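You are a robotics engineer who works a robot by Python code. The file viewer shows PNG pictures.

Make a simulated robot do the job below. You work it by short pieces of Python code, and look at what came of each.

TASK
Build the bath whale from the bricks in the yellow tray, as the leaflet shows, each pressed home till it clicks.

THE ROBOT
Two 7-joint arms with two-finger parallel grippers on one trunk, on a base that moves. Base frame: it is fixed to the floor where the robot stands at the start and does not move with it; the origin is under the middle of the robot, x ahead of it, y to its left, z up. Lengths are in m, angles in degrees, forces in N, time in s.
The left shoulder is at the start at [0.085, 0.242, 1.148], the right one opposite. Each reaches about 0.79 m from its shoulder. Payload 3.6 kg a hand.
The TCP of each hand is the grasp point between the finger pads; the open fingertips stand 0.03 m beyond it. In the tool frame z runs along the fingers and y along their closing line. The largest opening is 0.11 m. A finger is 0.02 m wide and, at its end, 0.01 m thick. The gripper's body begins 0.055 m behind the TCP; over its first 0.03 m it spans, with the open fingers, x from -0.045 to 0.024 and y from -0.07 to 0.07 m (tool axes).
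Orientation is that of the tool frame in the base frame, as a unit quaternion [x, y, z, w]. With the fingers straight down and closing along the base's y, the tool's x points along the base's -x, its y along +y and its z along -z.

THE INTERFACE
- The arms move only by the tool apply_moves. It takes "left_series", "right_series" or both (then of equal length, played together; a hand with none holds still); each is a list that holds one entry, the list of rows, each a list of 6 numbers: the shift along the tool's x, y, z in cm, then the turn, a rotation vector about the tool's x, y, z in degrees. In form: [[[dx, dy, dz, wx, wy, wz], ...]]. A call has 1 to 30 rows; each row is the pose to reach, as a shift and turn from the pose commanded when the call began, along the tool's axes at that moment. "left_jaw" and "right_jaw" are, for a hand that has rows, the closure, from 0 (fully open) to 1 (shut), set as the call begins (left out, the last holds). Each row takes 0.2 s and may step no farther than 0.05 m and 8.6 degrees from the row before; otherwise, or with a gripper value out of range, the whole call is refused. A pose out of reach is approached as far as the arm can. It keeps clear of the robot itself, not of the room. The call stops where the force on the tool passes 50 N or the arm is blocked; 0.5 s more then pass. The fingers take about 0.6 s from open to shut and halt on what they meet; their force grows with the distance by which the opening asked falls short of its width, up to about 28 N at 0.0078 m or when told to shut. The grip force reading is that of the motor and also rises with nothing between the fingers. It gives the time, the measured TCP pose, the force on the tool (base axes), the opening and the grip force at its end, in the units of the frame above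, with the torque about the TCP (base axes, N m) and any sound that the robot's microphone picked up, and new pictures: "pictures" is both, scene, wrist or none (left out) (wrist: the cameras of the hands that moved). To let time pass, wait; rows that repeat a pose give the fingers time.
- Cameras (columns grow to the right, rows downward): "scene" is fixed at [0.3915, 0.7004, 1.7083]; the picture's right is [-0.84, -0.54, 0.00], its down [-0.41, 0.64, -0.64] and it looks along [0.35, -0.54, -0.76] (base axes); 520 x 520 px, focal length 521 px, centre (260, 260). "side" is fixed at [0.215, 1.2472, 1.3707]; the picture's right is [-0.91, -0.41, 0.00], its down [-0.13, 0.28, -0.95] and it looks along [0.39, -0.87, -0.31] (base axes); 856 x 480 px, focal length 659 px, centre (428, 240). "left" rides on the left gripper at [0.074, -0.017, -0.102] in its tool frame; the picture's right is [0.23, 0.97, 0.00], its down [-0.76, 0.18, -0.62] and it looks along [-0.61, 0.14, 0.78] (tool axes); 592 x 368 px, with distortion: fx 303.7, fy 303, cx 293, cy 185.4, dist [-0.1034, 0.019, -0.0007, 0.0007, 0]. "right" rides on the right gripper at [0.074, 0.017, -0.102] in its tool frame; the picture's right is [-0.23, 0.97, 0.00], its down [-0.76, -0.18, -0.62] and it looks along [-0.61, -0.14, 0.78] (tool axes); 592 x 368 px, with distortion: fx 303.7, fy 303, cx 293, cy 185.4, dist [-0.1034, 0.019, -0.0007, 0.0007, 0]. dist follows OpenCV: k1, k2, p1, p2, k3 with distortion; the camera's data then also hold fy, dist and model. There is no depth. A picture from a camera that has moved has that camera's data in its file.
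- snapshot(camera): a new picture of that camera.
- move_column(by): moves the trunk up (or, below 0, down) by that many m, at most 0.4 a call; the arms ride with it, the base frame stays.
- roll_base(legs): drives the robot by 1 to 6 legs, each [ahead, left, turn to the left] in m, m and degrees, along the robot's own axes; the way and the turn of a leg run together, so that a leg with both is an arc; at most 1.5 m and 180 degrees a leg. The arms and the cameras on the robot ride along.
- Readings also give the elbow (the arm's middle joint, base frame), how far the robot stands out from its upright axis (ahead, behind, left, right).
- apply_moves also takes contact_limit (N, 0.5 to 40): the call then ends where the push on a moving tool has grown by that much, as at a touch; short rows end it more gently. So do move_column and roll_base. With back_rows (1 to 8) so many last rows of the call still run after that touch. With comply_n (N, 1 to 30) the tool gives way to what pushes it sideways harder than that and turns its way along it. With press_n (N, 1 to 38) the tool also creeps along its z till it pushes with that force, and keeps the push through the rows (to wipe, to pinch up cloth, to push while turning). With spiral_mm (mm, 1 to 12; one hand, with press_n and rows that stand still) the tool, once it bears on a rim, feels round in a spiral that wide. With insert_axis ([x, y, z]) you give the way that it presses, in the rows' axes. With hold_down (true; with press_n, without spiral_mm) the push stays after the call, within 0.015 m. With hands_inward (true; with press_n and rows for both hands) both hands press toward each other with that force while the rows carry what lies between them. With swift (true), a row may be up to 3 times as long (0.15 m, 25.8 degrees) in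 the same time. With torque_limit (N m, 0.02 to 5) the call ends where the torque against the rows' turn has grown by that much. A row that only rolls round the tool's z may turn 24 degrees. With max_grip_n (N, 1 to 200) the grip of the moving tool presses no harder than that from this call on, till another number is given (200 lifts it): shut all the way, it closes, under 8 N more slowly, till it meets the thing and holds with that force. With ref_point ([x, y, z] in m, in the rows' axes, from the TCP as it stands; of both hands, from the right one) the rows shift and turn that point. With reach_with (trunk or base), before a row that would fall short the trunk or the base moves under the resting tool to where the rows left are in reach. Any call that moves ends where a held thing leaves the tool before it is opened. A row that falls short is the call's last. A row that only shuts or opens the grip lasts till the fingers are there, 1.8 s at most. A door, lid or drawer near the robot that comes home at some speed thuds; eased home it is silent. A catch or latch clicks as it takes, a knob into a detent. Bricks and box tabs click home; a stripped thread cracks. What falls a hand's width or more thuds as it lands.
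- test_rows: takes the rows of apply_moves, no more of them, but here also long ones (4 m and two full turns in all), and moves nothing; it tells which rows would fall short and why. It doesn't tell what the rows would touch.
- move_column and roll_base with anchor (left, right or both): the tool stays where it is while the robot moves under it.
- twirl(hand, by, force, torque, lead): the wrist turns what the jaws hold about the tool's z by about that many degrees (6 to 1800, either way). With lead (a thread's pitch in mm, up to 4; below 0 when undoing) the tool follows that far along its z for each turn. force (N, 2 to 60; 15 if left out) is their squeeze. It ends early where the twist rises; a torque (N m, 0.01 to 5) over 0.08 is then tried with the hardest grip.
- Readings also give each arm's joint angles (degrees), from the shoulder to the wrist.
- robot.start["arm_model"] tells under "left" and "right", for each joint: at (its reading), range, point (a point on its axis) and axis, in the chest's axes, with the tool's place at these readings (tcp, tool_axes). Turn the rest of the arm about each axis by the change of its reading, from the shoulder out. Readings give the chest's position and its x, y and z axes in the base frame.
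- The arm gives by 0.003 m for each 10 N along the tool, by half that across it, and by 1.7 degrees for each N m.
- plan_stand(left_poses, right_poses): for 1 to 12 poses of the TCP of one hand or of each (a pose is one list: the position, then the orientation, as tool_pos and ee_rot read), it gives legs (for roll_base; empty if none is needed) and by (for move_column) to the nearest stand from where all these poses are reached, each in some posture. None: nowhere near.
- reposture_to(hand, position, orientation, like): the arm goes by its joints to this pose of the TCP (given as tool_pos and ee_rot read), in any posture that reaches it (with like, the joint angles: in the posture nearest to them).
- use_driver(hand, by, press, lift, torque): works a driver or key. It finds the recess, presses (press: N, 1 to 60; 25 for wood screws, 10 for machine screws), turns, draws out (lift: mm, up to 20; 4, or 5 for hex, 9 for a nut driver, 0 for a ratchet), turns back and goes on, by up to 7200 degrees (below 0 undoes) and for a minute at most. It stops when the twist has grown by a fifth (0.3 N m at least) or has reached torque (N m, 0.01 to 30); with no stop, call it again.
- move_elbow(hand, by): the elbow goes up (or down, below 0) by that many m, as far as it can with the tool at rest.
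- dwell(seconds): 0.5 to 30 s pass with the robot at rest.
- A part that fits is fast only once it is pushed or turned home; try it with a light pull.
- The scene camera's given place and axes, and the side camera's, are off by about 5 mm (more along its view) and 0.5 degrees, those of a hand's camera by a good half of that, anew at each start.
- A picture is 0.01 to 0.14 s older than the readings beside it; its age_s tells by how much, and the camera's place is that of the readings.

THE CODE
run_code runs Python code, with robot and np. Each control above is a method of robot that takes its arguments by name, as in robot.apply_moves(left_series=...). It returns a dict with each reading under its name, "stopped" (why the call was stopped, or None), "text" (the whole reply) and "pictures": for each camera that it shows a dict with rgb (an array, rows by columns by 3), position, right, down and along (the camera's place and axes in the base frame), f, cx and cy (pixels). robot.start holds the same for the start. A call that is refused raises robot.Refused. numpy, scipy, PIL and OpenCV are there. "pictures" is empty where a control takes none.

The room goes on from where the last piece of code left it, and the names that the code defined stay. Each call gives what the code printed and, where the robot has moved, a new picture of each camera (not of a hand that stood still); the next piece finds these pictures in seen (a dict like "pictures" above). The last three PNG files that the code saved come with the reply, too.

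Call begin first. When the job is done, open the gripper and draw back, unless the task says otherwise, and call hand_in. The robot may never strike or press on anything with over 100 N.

Request:
begin()

```text
The code runs in /workdir/runs/start0.
time_s: 0.0
left_tool_pos: [0.3902, 0.3112, 1.1422]
left_ee_rot: [-0.002, 1.0, 0.001, 0.0]
left_ft_force: [0.1, 0.3, 0.2]
left_ft_torque: [-0.01, -0.01, 0.02]
left_grip_width: 0.1102
left_grip_force: 0.0
left_joint angles: [144.9, 66.7, -108.1, 115.5, 163.0, -129.8, 96.3]
left_elbow: [0.1963, 0.5158, 1.245]
right_tool_pos: [0.4964, -0.442, 1.0754]
right_ee_rot: [-0.001, 1.0, 0.0, 0.0]
right_ft_force: [-0.1, -0.1, -0.5]
right_ft_torque: [-0.05, 0.02, -0.02]
right_grip_width: 0.1099
right_grip_force: 0.0
right_joint angles: [112.2, 64.7, -84.4, 87.6, -137.2, 136.2, 152.5]
right_elbow: [0.2409, -0.5098, 1.1801]
trunk travel left (down, up): [-0.264, 0.499]
robot x, y, heading: [-0.0014, -0.0023, 0.0]
stands out: [0.551, 0.274, 0.574, 0.589]
chest position: [0.058, -0.0128, 1.1527]
chest axes: [[0.9846, 0.0025, -0.1749], [-0.0004, 0.9999, 0.0118], [0.1749, -0.0115, 0.9845]]
at 0 s; pictures: scene, right, left, side
```

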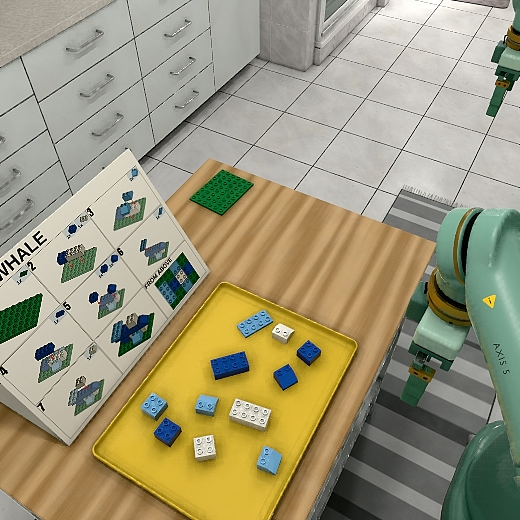

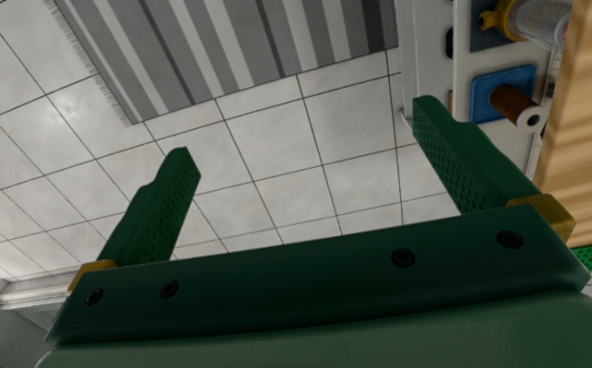

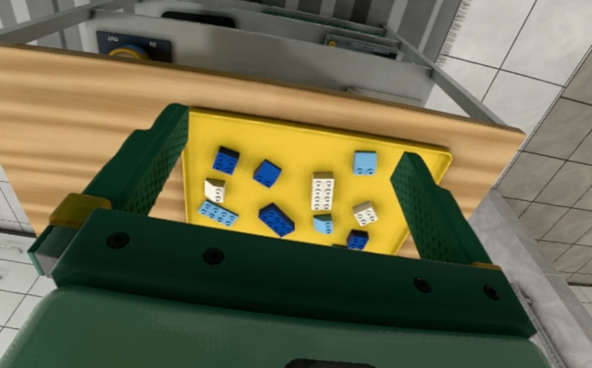

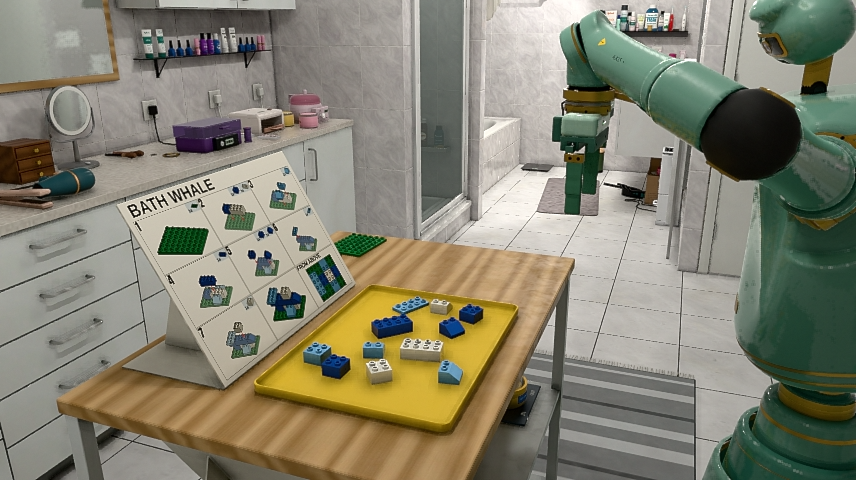

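```python
from PIL import Image
import cv2, json
print(robot.start.keys())
P=robot.start['pictures']
for k,v in P.items():
    print(k,{a:(b if a!='rgb' else b.shape) for a,b in v.items()})
print(robot.start['arm_model'])
def crop(im,box,s,name):
    I=Image.fromarray(im).crop(box); I=I.resize((int(I.width*s),int(I.height*s)),Image.LANCZOS); I.save(name)
crop(P['scene']['rgb'],(0,140,260,450),4,'a.png')
crop(P['side']['rgb'],(110,140,400,400),4,'b.png')
crop(P['scene']['rgb'],(90,270,370,520),4,'c.png')
```

```text
dict_keys(['stopped', 'text', 'time_s', 'left_tool_pos', 'left_ee_rot', 'left_ft_force', 'left_ft_torque', 'left_grip_width', 'left_grip_force', 'left_joint angles', 'left_elbow', 'right_tool_pos', 'right_ee_rot', 'right_ft_force', 'right_ft_torque', 'right_grip_width', 'right_grip_force', 'right_joint angles', 'right_elbow', 'trunk travel left (down, up)', 'robot x, y, heading', 'stands out', 'chest position', 'chest axes', 'pictures', 'arm_model'])
scene {'position': array([0.3915, 0.7004, 1.7083]), 'right': array([-0.8416, -0.54  ,  0.    ]), 'down': array([-0.4129,  0.6435, -0.6446]), 'along': array([ 0.3481, -0.5425, -0.7645]), 'f': 521.2, 'cx': 260.0, 'cy': 260.0, 'age_s': 0.055, 'rgb': (520, 520, 3)}
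right {'position': array([ 0.4222, -0.4248,  1.179 ]), 'right': array([0.227 , 0.9739, 0.0018]), 'down': array([ 0.7599, -0.1782,  0.6251]), 'along': array([ 0.6091, -0.1405, -0.7805]), 'f': 303.7, 'cx': 293.0, 'cy': 185.4, 'fy': 303.0, 'dist': array([-0.1034,  0.019 , -0.0007,  0.0007,  0.    ]), 'model': 'radial', 'age_s': 0.055, 'rgb': (368, 592, 3)}
left {'position': array([0.3168, 0.2919, 1.2459]), 'right': array([-0.2295,  0.9734,  0.0027]), 'down': array([0.7611, 0.1777, 0.6239]), 'along': array([ 0.6068,  0.1452, -0.7815]), 'f': 303.7, 'cx': 293.0, 'cy': 185.4, 'fy': 303.0, 'dist': array([-0.1034,  0.019 , -0.0007,  0.0007,  0.    ]), 'model': 'radial', 'age_s': 0.039, 'rgb': (368, 592, 3)}
side {'position': array([0.215 , 1.2472, 1.3707]), 'right': array([-0.9122, -0.4097,  0.    ]), 'down': array([-0.1275,  0.2839, -0.9503]), 'along': array([ 0.3893, -0.8669, -0.3112]), 'f': 659.4, 'cx': 428.0, 'cy': 240.0, 'age_s': 0.052, 'rgb': (480, 856, 3)}
{'left': {'at': [144.9, 66.71, -108.06, 115.52, 162.96, -129.85, 96.29], 'range': [[-66.0, 170.0], [-23.0, 147.0], [-147.0, 147.0], [2.0, 144.0], [-164.0, 164.0], [-164.0, 164.0], [-172.0, 172.0]], 'point': [[0.0278, 0.1872, -0.0024], [0.0279, 0.2552, -0.0031], [0.0496, 0.3415, 0.026], [0.1222, 0.532, 0.1096], [0.1917, 0.4841, 0.1567], [0.3062, 0.3407, 0.2252], [0.3155, 0.3396, 0.171]], 'axis': [[-0.0021, -0.9999, 0.0116], [-0.8145, 0.0084, 0.5801], [-0.2313, -0.9217, -0.3114], [0.6095, 0.1122, -0.7848], [-0.5846, 0.7322, -0.3494], [-0.9329, 0.1029, 0.3451], [-0.1694, 0.0204, 0.9853]], 'slides': [False, False, False, False, False, False, False], 'tcp': [0.3384, 0.3368, 0.038], 'tool_axes': [[-0.9855, -0.0026, -0.1694], [0.0009, 0.9998, -0.0205], [0.1694, -0.0204, -0.9853]]}, 'right': {'at': [112.23, 64.74, -84.39, 87.63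, -137.2, 136.21, 152.46], 'range': [[-66.0, 170.0], [-23.0, 147.0], [-147.0, 147.0], [2.0, 144.0], [-164.0, 164.0], [-164.0, 164.0], [-172.0, 172.0]], 'point': [[0.0271, -0.1601, 0.0017], [0.0269, -0.2282, 0.0025], [0.0638, -0.3127, 0.0183], [0.1733, -0.4975, 0.0676], [0.2589, -0.4884, 0.1115], [0.4186, -0.4119, 0.1952], [0.428, -0.4132, 0.141]], 'axis': [[-0.0021, -0.9999, 0.0116], [0.3725, -0.0116, -0.928], [0.3942, -0.9033, 0.1695], [-0.4528, -0.0304, 0.8911], [0.8153, 0.3903, 0.4276], [0.4832, 0.756, -0.4416], [0.1705, -0.0229, -0.9851]], 'slides': [False, False, False, False, False, False, False], 'tcp': [0.451, -0.4163, 0.008], 'tool_axes': [[-0.9853, 0.0005, -0.1706], [0.0044, 0.9997, -0.0224], [0.1705, -0.0229, -0.9851]]}}
at 0 s; pictures: a.png, b.png, c.png
```

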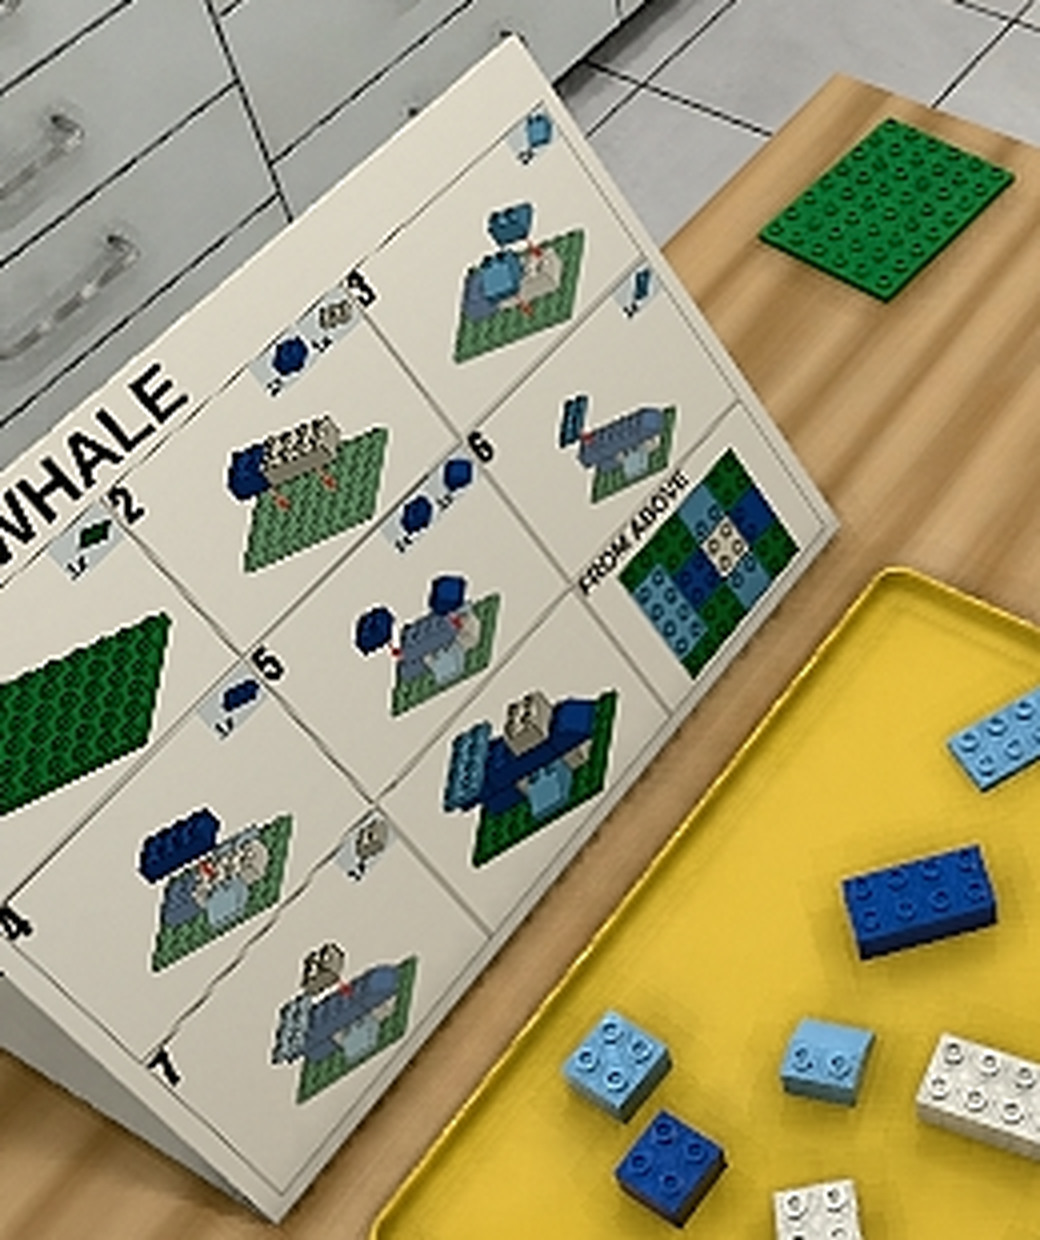

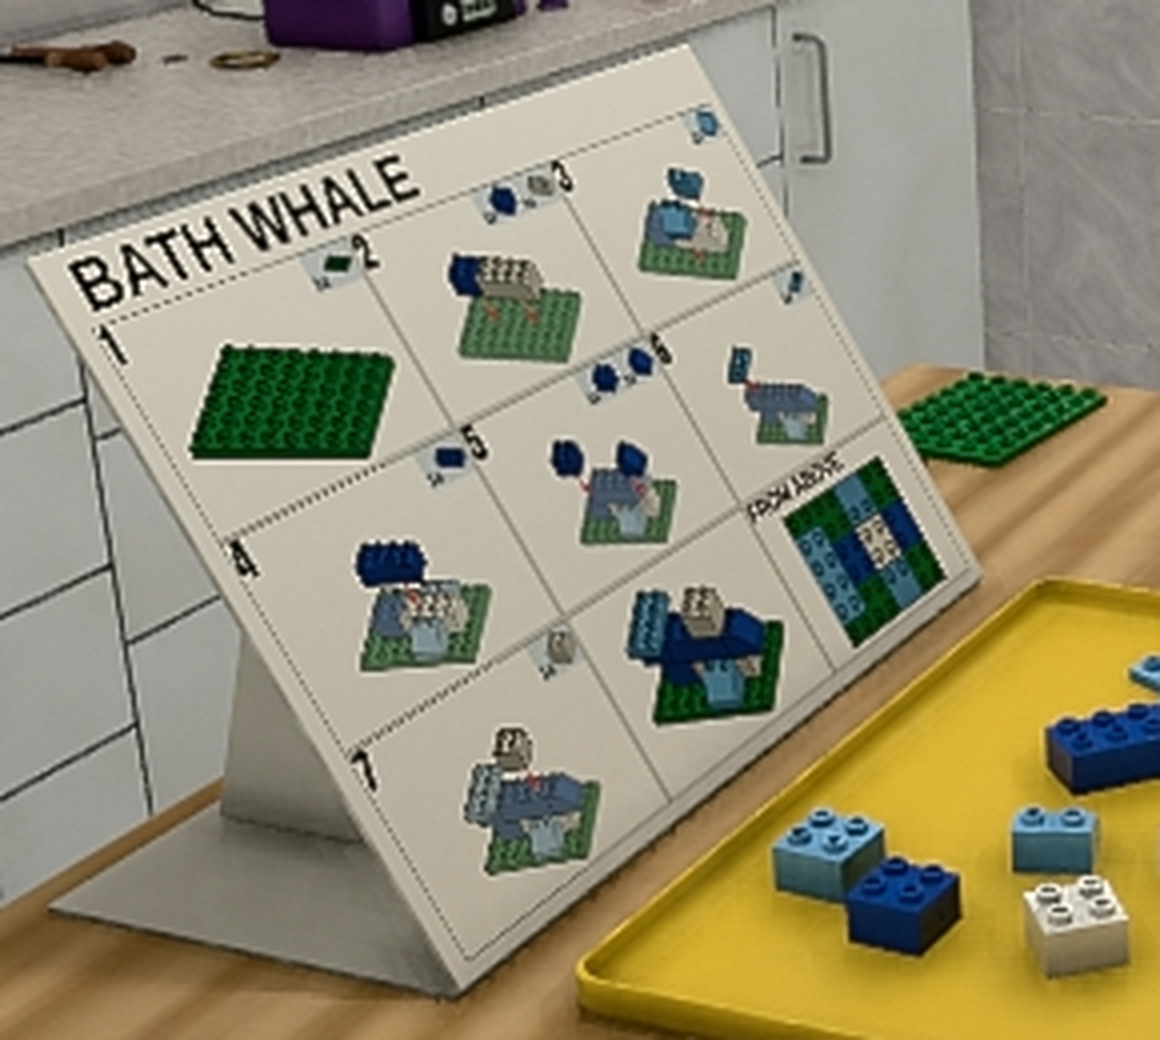

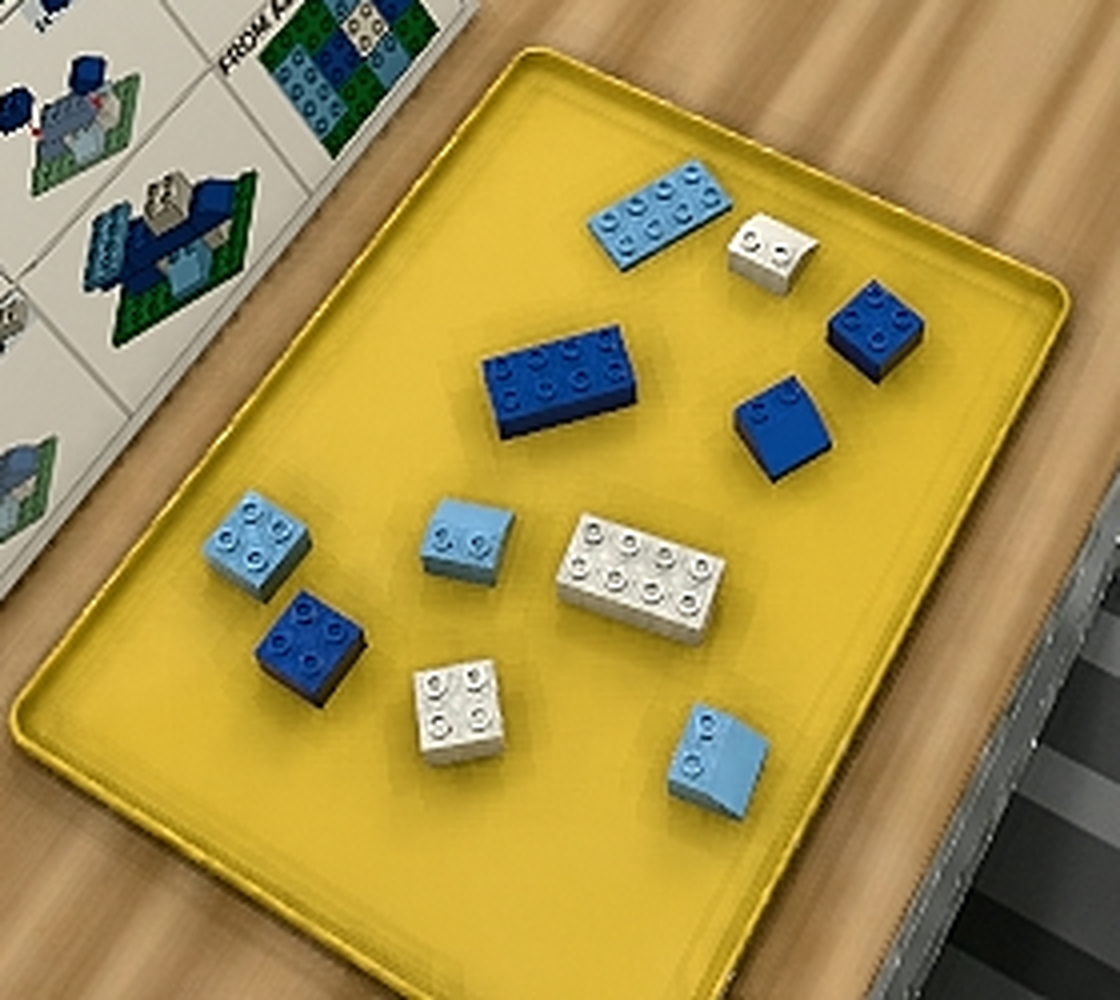

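```python
from scipy.spatial.transform import Rotation as Rot
np.set_printoptions(precision=4,suppress=True,linewidth=150)
def ray(c,u,v):
    if 'dist' in c and c.get('dist') is not None:
        K=np.array([[c['f'],0,c['cx']],[0,c['fy'],c['cy']],[0,0,1]])
        x,y=cv2.undistortPointsIter(np.array([[[u,v]]],float),K,np.array(c['dist']),None,None,(3,50,1e-9))[0,0]
    else:
        x=(u-c['cx'])/c['f'];y=(v-c['cy'])/c['f']
    d=np.array(c['along'])+x*np.array(c['right'])+y*np.array(c['down'])
    return np.array(c['position']),d/np.linalg.norm(d)
def proj(c,p):
    p=np.atleast_2d(p)-np.array(c['position'])
    x=p@c['right']/(p@c['along']);y=p@c['down']/(p@c['along'])
    if 'dist' in c and c.get('dist') is not None:
        k1,k2,p1,p2,k3=c['dist'];r2=x*x+y*y;g=1+k1*r2+k2*r2*r2+k3*r2**3
        x,y=x*g+2*p1*x*y+p2*(r2+2*x*x),y*g+p1*(r2+2*y*y)+2*p2*x*y
        return np.c_[c['f']*x+c['cx'],c['fy']*y+c['cy']]
    return np.c_[c['f']*x+c['cx'],c['f']*y+c['cy']]
def tri(obs):
    A=np.zeros((3,3));b=np.zeros(3)
    rs=[ray(*o) for o in obs]
    for o,d in rs:
        M=np.eye(3)-np.outer(d,d);A+=M;b+=M@o
    p=np.linalg.solve(A,b)
    return p,[round(float(np.linalg.norm(np.cross(p-o,d))),4) for o,d in rs]
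def onz(c,u,v,z):
    o,d=ray(c,u,v);return o+d*(z-o[2])/d[2]
S,D,L=P['scene'],P['side'],P['left']
for n,a,b in [('table corner far right',(436,241),(574,259)),('leaf top right',(128.5,149),(282,151)),('leaf bot right',(209.5,271),(355,284.5)),('leaf bot left',(69,445),(224,389)),('plate c1',(222.5,169.5),(354,233)),('plate c2',(253.5,184.5),(386.5,239.5)),('plate c3',(221.5,215),(360,256)),('tray c',(222,282),(371,285)),('tray c2',(358,343),(518,306)),('tray c3',(93,450),(255,383)),('white 2x2',(204.5,446),(379,365)),('blue2x4',(229,362),(392,321))]:
    print(n,*tri([(S,*a),(D,*b)]))
print(tri([(S,204.5,446),(D,379,365),(L,366,212)]))
```

```text
table corner far right [ 0.4816 -0.1388  0.8768] [0.0015, 0.0015]
leaf top right [0.9886 0.205  1.1355] [0.0043, 0.0043]
leaf bot right [0.8444 0.1924 0.8772] [0.0034, 0.0034]
leaf bot left [0.8242 0.6033 0.8698] [0.0023, 0.0023]
plate c1 [ 0.9995 -0.0719  0.8883] [0.0043, 0.0043]
plate c2 [ 0.9098 -0.0708  0.8842] [0.0046, 0.0046]
plate c3 [0.9148 0.0498 0.8812] [0.003, 0.003]
tray c [0.7992 0.2093 0.8901] [0.0026, 0.0026]
tray c2 [0.5105 0.1907 0.8911] [0.0021, 0.0021]
tray c3 [0.7789 0.5899 0.8835] [0.0018, 0.0018]
white 2x2 [0.6301 0.4929 0.8973] [0.0019, 0.0019]
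blue2x4 [0.6821 0.3507 0.897 ] [0.0016, 0.0016]
(array([0.6298, 0.4894, 0.8899]), [0.0011, 0.0067, 0.0072])
at 0 s; pictures: none, as the robot has not moved
```

```python
q=[0,1,0,0]
plate=[[0.955,-0.01,0.90]+q,[0.955,-0.01,1.02]+q]
tray=[[0.56,0.5,0.89]+q,[0.75,0.5,0.89]+q,[0.56,0.25,0.89]+q,[0.72,0.25,0.89]+q]
for nm,kw in [('L plate',dict(left_poses=plate)),('R plate',dict(right_poses=plate)),('L tray',dict(left_poses=tray)),('L both',dict(left_poses=plate+tray)),('R both',dict(right_poses=plate+tray)),('L tray R plate',dict(left_poses=tray,right_poses=plate))]:
    try:
        r=robot.plan_stand(**kw);print(nm,r['text'] if isinstance(r,dict) else r)
    except Exception as e: print(nm,'ERR',e)
for uv in [(210,158),(436,241),(0,489),(322,520)]:
    print(onz(S,*uv,0.873))
for uv in [(57,402),(574,259),(343,232)]:
    print(onz(D,*uv,0.873))
```

```text
L plate legs: [[0.45, -0.45, 0.0]]
by: 0.0
R plate legs: [[0.6, -0.45, 0.0], [0.0, 0.0, 60.0]]
by: -0.1
L tray legs: [[0.15, 0.075, 0.0]]
by: -0.2
L both legs: [[0.15, 0.15, 0.0], [0.0, 0.0, -90.0]]
by: 0.0
R both legs: None
by: None
L tray R plate legs: None
by: None
[ 1.0584 -0.1065  0.873 ]
[ 0.4805 -0.1431  0.873 ]
[0.8591 0.7081 0.873 ]
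[0.4238 0.4806 0.873 ]
[1.0111 0.7294 0.873 ]
[ 0.485  -0.1484  0.873 ]
[ 1.0594 -0.1106  0.873 ]
at 0 s; pictures: scene, side
```

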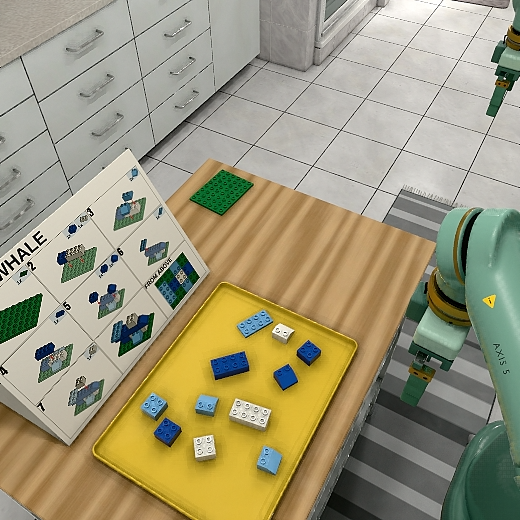

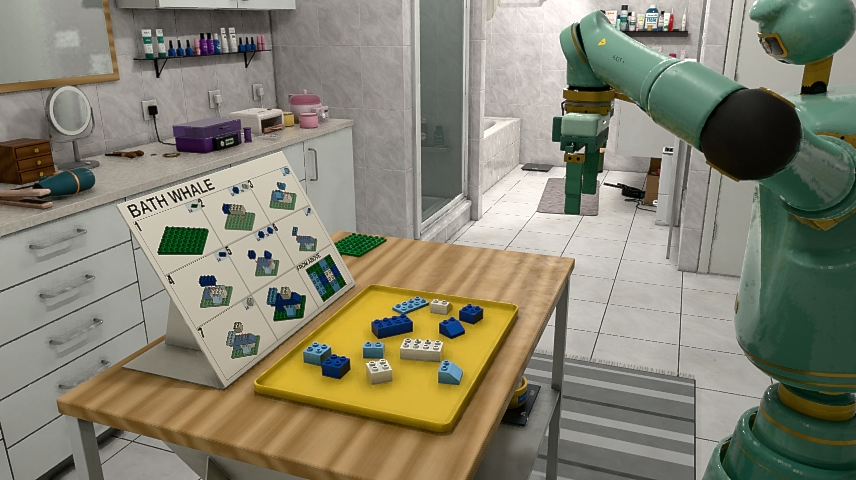

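```python
st={'r':robot.start}
def upd(r):
    if 'left_tool_pos' in r: st['r']=r
    return r
def pose(h):
    r=st['r'];return np.array(r[h+'_tool_pos'],float),Rot.from_quat(r[h+'_ee_rot'])
def brief(r,h):
    print('t',r['time_s'],'stop',r['stopped'],'pos',np.array(r[h+'_tool_pos']),'F',r[h+'_ft_force'],'T',r[h+'_ft_torque'],'w',r[h+'_grip_width'],'gf',r[h+'_grip_force'],'J',r[h+'_joint angles'])
def rows_to(h,p,R,step=0.03,astep=6,frm=None,hold=0):
    p0,R0=frm if frm else pose(h)
    d=R0.inv().apply(np.array(p)-p0);w=(R0.inv()*R).as_rotvec(degrees=True)
    n=int(max(1,np.ceil(np.linalg.norm(d)/step),np.ceil(np.linalg.norm(w)/astep)))
    rows=[[float(x) for x in np.r_[d*100*(i+1)/n,w*(i+1)/n]] for i in range(n)]
    return rows+[rows[-1]]*hold
def goto(h,p,R=None,jaw=None,step=0.03,astep=6,hold=0,quiet=False,**kw):
    if R is None:R=pose(h)[1]
    for it in range(5):
        rows=rows_to(h,p,R,step,astep,hold=hold)
        a={h+'_series':[rows[:30]]}
        if jaw is not None:a[h+'_jaw']=jaw
        r=upd(robot.apply_moves(**a,**kw))
        if len(rows)<=30 or r['stopped']:break
    e=np.linalg.norm(pose(h)[0]-p);ea=(pose(h)[1].inv()*R).magnitude()*57.3
    if not quiet or r['stopped'] or e>0.003: brief(r,h);print('   err mm %.1f deg %.2f'%(e*1000,ea))
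    return r
def test(h,p,R):
    rows=rows_to(h,p,R,0.04,8)
    r=robot.test_rows(**{h+'_series':[rows[:30]]});return r['text']
def down(yaw=0,pitch=0):
    # yaw: heading of the camera's look; pitch: fingers tilt forward
    return Rot.from_euler('z',yaw,degrees=True)*Rot.from_euler('y',-pitch,degrees=True)*Rot.from_quat([0,1,0,0])
def snap(c):
    r=robot.snapshot(camera=c)
    return r['pictures'][c]
r=upd(robot.roll_base(legs=[[0.12,0.08,0]]))
print(r['text'])
print(down(0,39).as_matrix())
print(test('left',[0.76,0.40,1.16],down(0,39)))
```

```text
time_s: 2.0
left_tool_pos: [0.5114, 0.3905, 1.1415]
left_ee_rot: [-0.001, 1.0, 0.001, 0.001]
left_ft_force: [0.8, -0.3, -0.8]
left_ft_torque: [-0.01, 0.06, 0.01]
left_grip_width: 0.1102
left_grip_force: 0.0
left_joint angles: [142.1, 63.1, -107.7, 113.2, 160.9, -127.7, 95.4]
left_elbow: [0.3353, 0.5837, 1.2544]
right_tool_pos: [0.6179, -0.3609, 1.0752]
right_ee_rot: [-0.001, 1.0, 0.0, 0.0]
right_ft_force: [-0.2, -0.8, -0.1]
right_ft_torque: [-0.04, -0.02, 0.03]
right_grip_width: 0.1099
right_grip_force: 0.0
right_joint angles: [110.1, 63.2, -84.6, 82.6, -136.4, 133.5, 150.7]
right_elbow: [0.3691, -0.4284, 1.1782]
trunk travel left (down, up): [-0.265, 0.499]
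robot x, y, heading: [0.1176, 0.0776, -0.2]
stands out: [0.551, 0.31, 0.579, 0.569]
chest position: [0.163, 0.0789, 1.1562]
chest axes: [[0.9869, 0.0004, -0.1611], [-0.0005, 1.0, -0.0002], [0.1611, 0.0003, 0.9869]]
[[-0.7771  0.      0.6293]
 [ 0.      1.      0.    ]
 [-0.6293  0.     -0.7771]]
every row is in reach
at 2 s; pictures: scene, right, left, side
```

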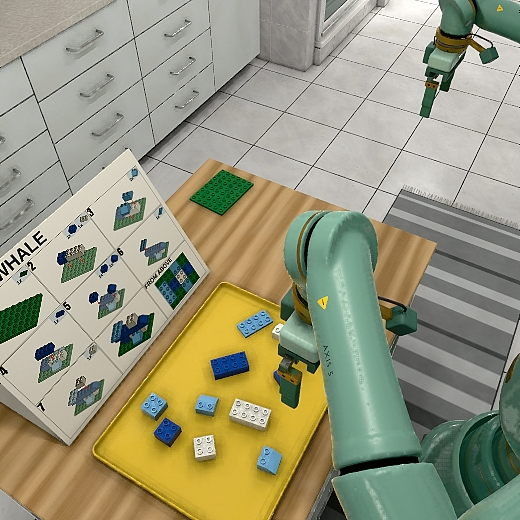

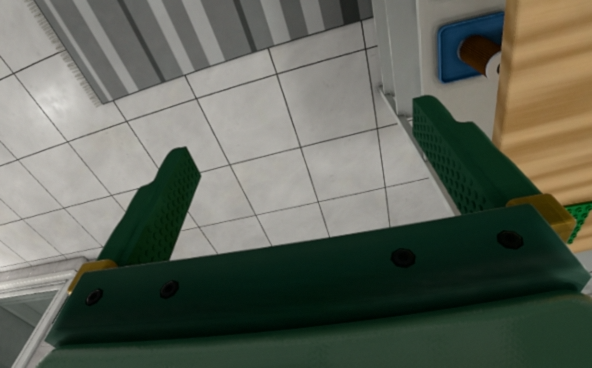

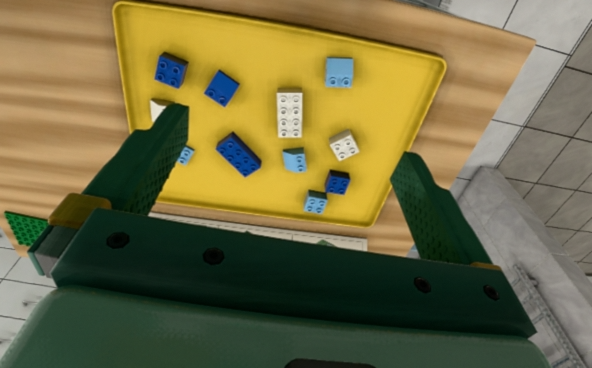

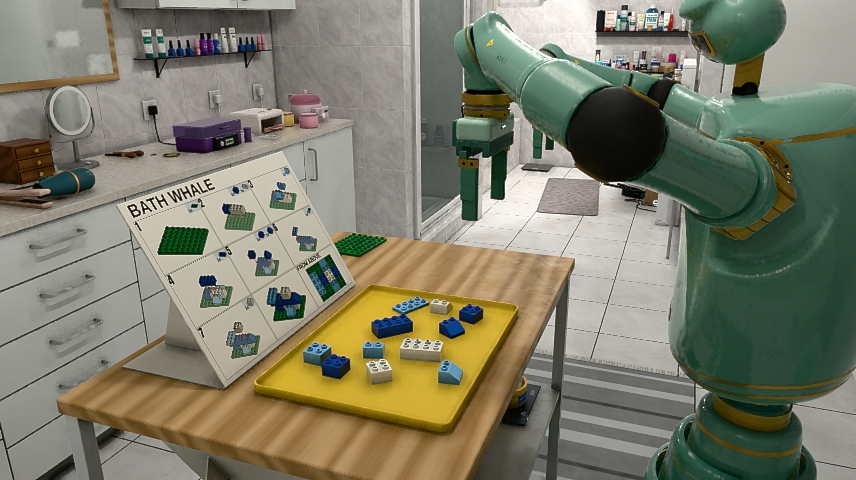

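```python
r=goto('left',[0.76,0.40,1.11],down(0,39))
c=snap('left'); leafviews=[c]
Image.fromarray(c['rgb'][::-1,::-1]).resize((1184,736),Image.LANCZOS).save('a.png')
```

```text
t 5.0 stop None pos [0.7632 0.4007 1.1081] F [0.3, -1.0, -0.2] T [0.03, 0.0, -0.02] w 0.1102 gf 0.0 J [111.7, 50.5, -90.0, 85.6, 97.2, -81.3, 61.5]
   err mm 3.8 deg 0.24
at 5 s; pictures: scene, left, side, a.png
```

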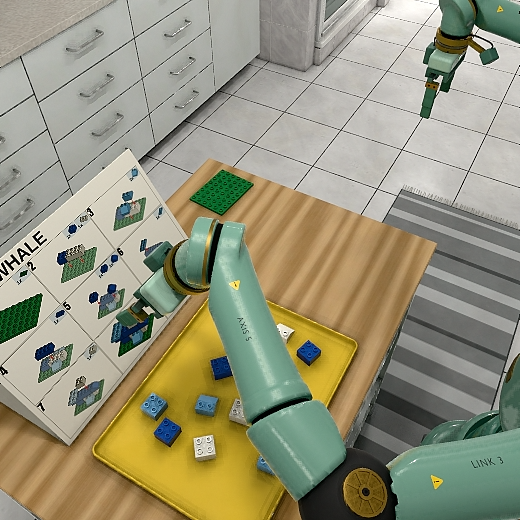

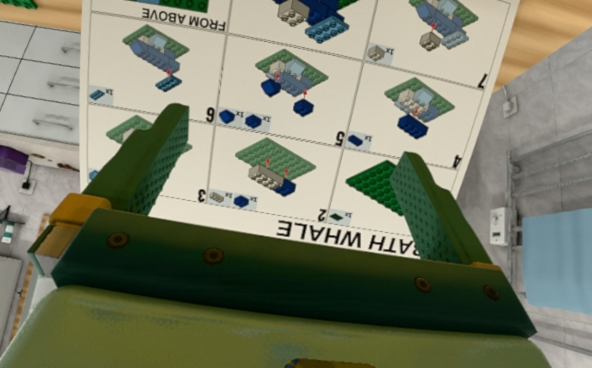

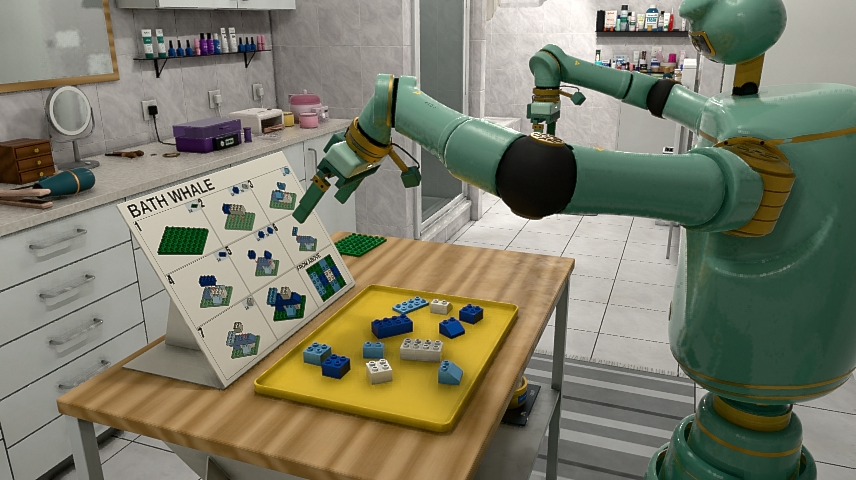

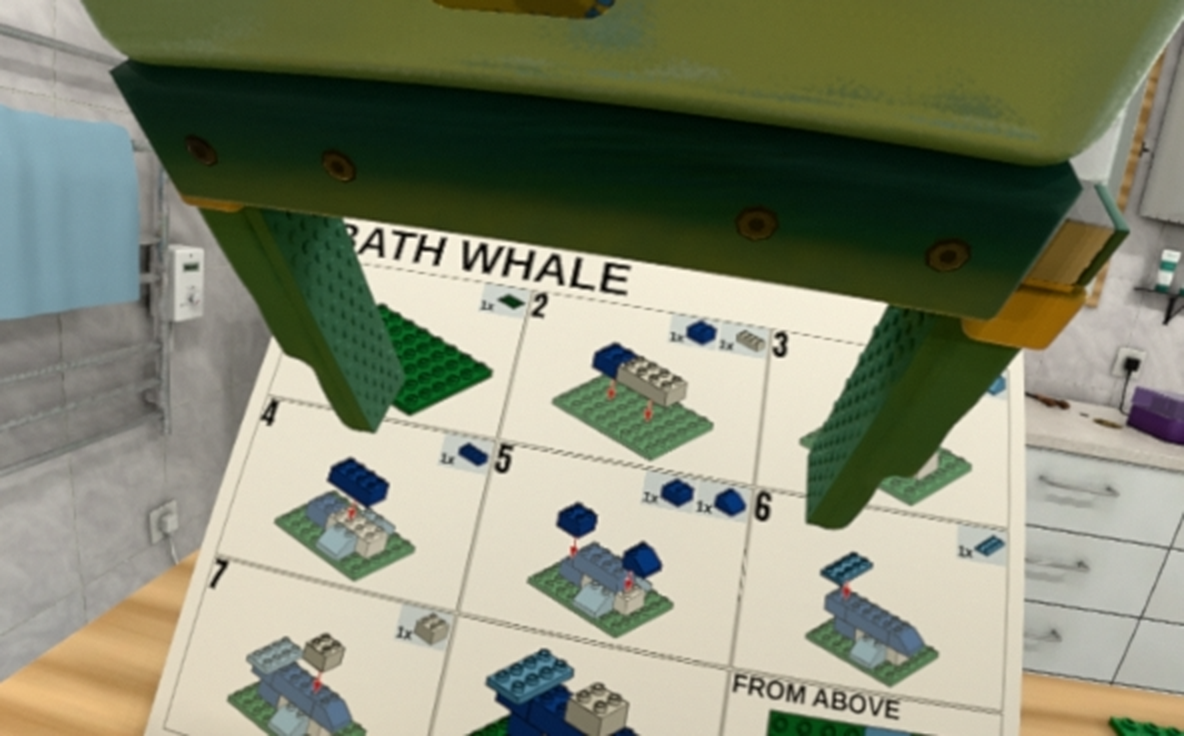

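```python
LO=np.array([0.8242,0.6033,0.872]);LU=np.array([0.8444,0.1924,0.872])-LO;LU/=np.linalg.norm(LU)
LV=np.array([0.9886,0.205,1.1355])-np.array([0.8444,0.1924,0.875]);LV-=LU*(LV@LU);LV/=np.linalg.norm(LV);LN=np.cross(LU,LV);print(LU,LV,LN)
def rect(c,O,U,V,ur,vr,res):
    us=np.arange(ur[0],ur[1],res);vs=np.arange(vr[1],vr[0],-res)
    uu,vv=np.meshgrid(us,vs);pts=O+uu.reshape(-1,1)*U+vv.reshape(-1,1)*V
    m=proj(c,pts).reshape(len(vs),len(us),2).astype(np.float32)
    return cv2.remap(c['rgb'],m[...,0]-0.5,m[...,1]-0.5,cv2.INTER_CUBIC)
camoff=np.array([0.074,-0.017,-0.102])
def lookpanel(u,v,dist=0.195):
    R=down(3,39)
    dt=np.array([-0.61,0.14,0.78])-0.25*np.array([-0.76,0.18,-0.62]);dt/=np.linalg.norm(dt)
    tgt=LO+u*LU+v*LV
    cam=tgt-dist*R.apply(dt);p=cam-R.apply(camoff)
    tips=[p+R.apply([sx*.01,s*0.065,0.03]) for s in(-1,1) for sx in (-1,1)]
    cl=min((t-LO)@LN for t in tips);print('clear',round(cl,3),'tipz',round(min(t[2] for t in tips),3),p)
    assert cl>0.03
    goto('left',p,R,quiet=True)
    c=snap('left');leafviews.append(c)
    return rect(c,LO,LU,LV,(u-0.075,u+0.075),(v-0.055,v+0.055),0.00013)
Image.fromarray(rect(leafviews[0],LO,LU,LV,(-0.02,0.43),(-0.02,0.32),0.0004)).save('a.png')
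Image.fromarray(lookpanel(0.205,0.215)).save('b.png')
Image.fromarray(lookpanel(0.335,0.215)).save('c.png')
```

```text
[ 0.0491 -0.9988  0.    ] [0.4849 0.0238 0.8743] [-0.8732 -0.0429  0.4854]
clear 0.04 tipz 1.085 [0.887  0.4    1.1148]
t 6.5 stop None pos [0.8831 0.3978 1.1138] F [0.6, 0.7, 0.0] T [-0.02, 0.02, -0.03] w 0.1102 gf 0.1 J [108.6, 21.9, -85.4, 31.3, 99.0, -73.8, 34.4]
   err mm 4.6 deg 0.81
clear 0.04 tipz 1.085 [0.8934 0.2701 1.1148]
at 9 s; pictures: scene, left, side, a.png, b.png, c.png
```

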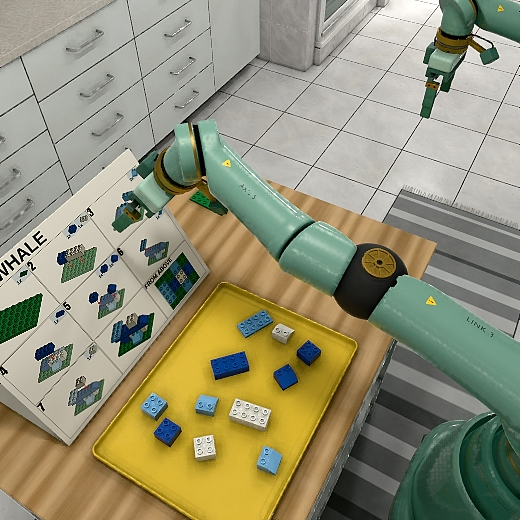

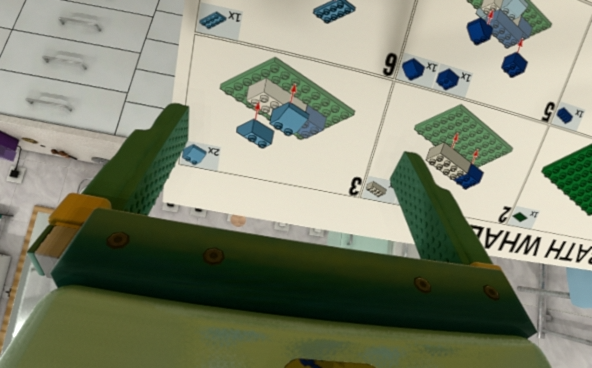

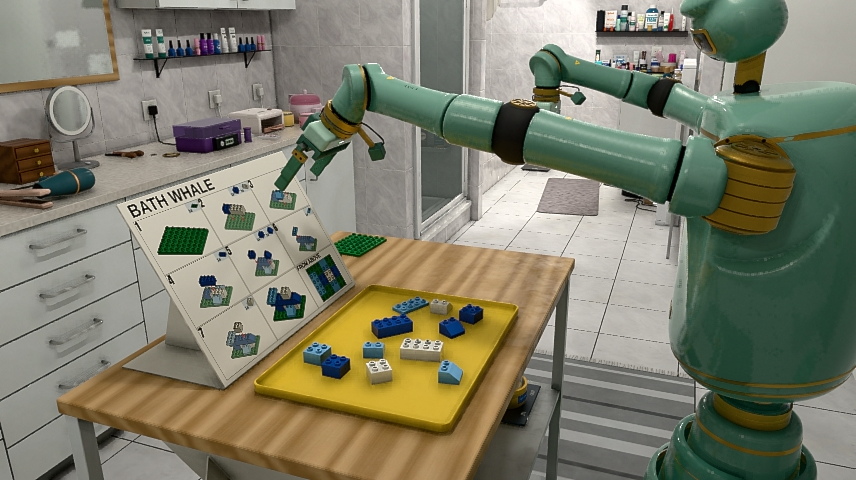

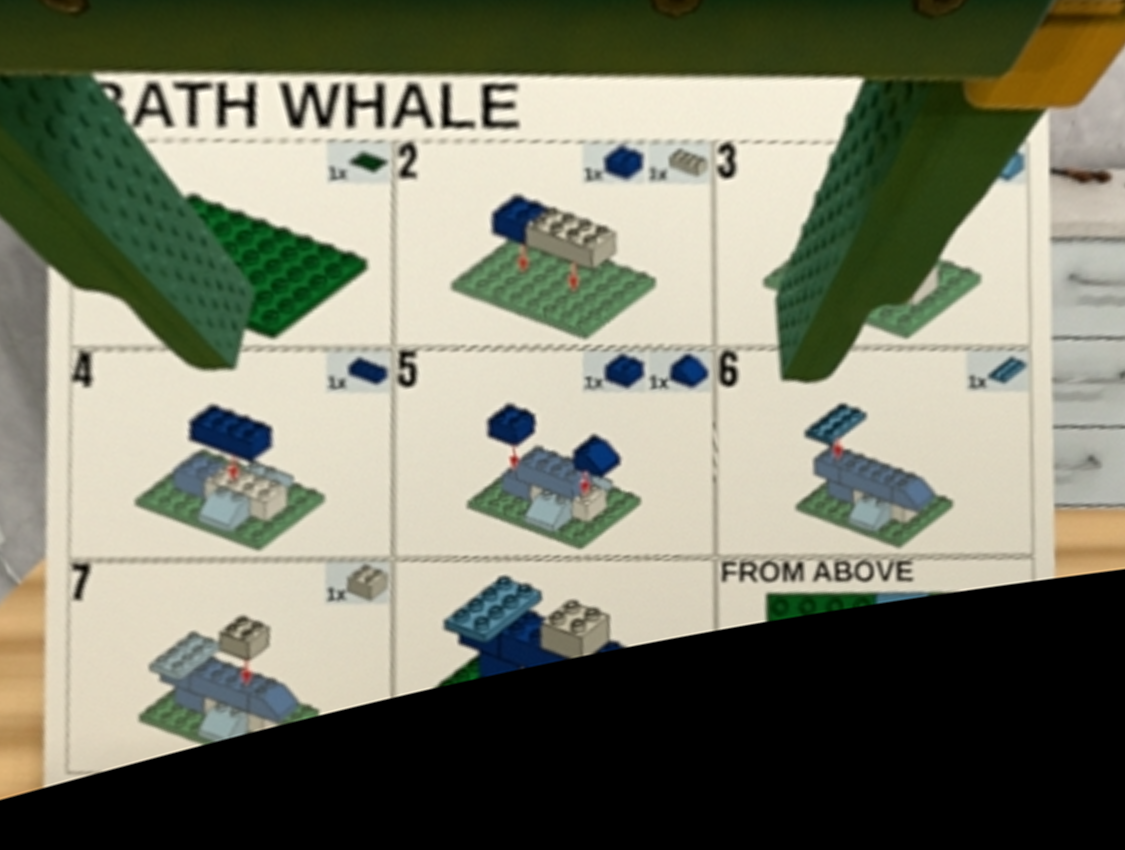

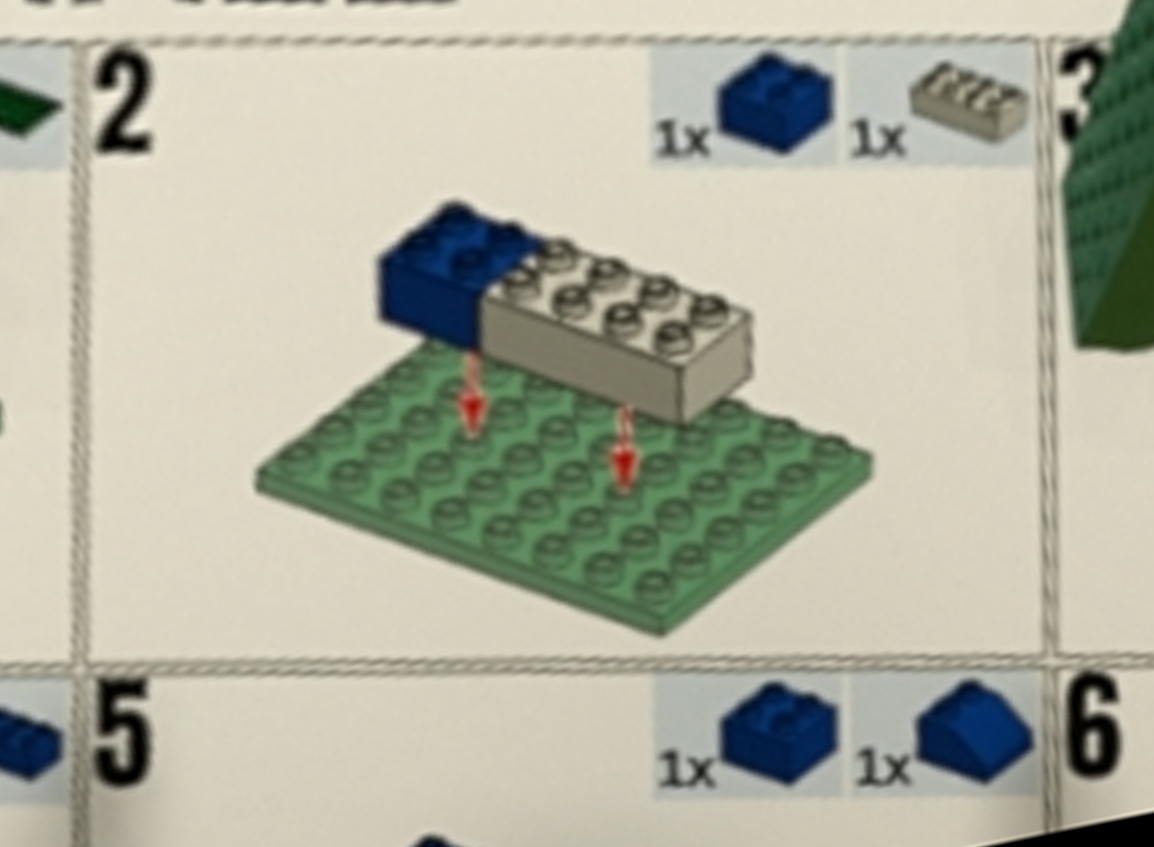

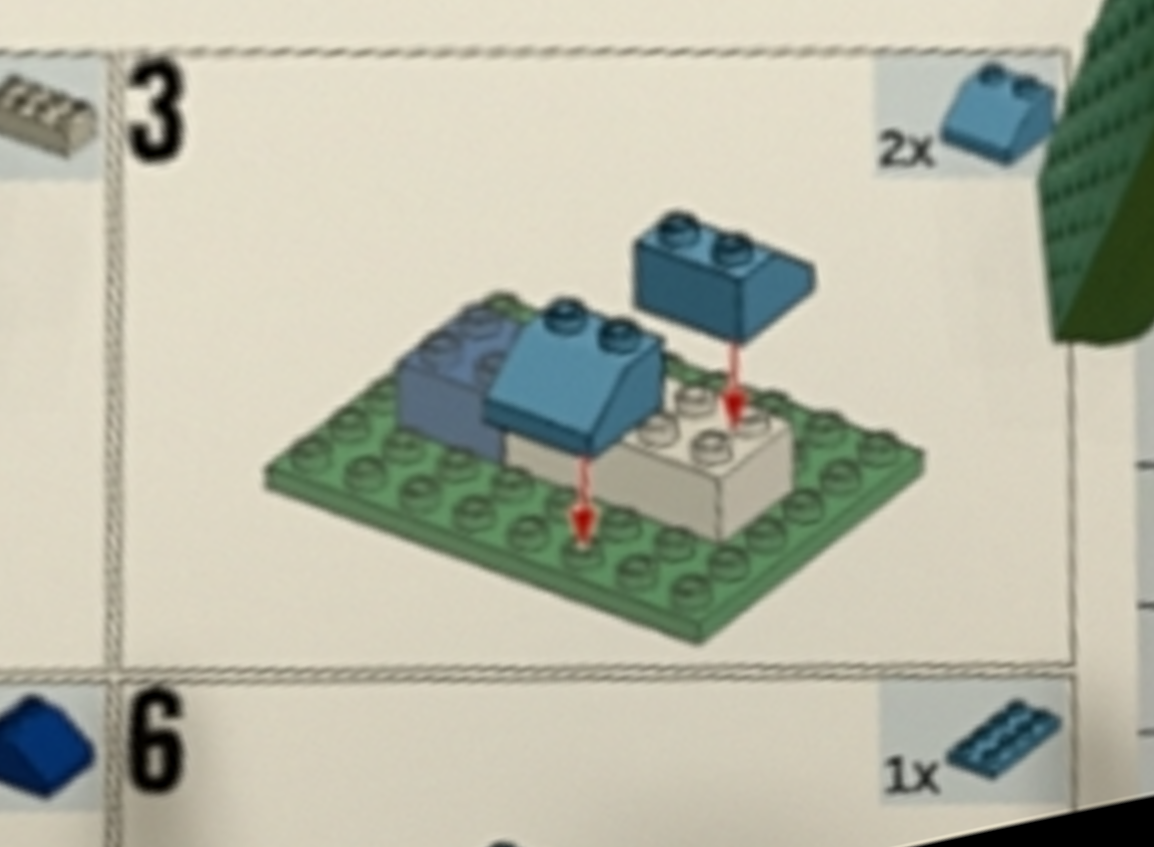

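```python
Image.fromarray(lookpanel(0.335,0.135)).save('c.png')
Image.fromarray(lookpanel(0.205,0.135)).save('b.png')
Image.fromarray(lookpanel(0.075,0.135)).save('a.png')
```

```text
clear 0.04 tipz 1.015 [0.8546 0.2682 1.0449]
t 9.8 stop None pos [0.8569 0.2685 1.0476] F [0.3, 0.0, -0.4] T [0.02, 0.01, 0.02] w 0.1102 gf 0.1 J [104.7, 19.2, -93.2, 52.2, 91.3, -73.4, 62.1]
   err mm 3.5 deg 1.07
clear 0.04 tipz 1.015 [0.8482 0.3981 1.0449]
clear 0.04 tipz 1.015 [0.8419 0.5279 1.0449]
at 13 s; pictures: scene, left, side, c.png, b.png, a.png
```

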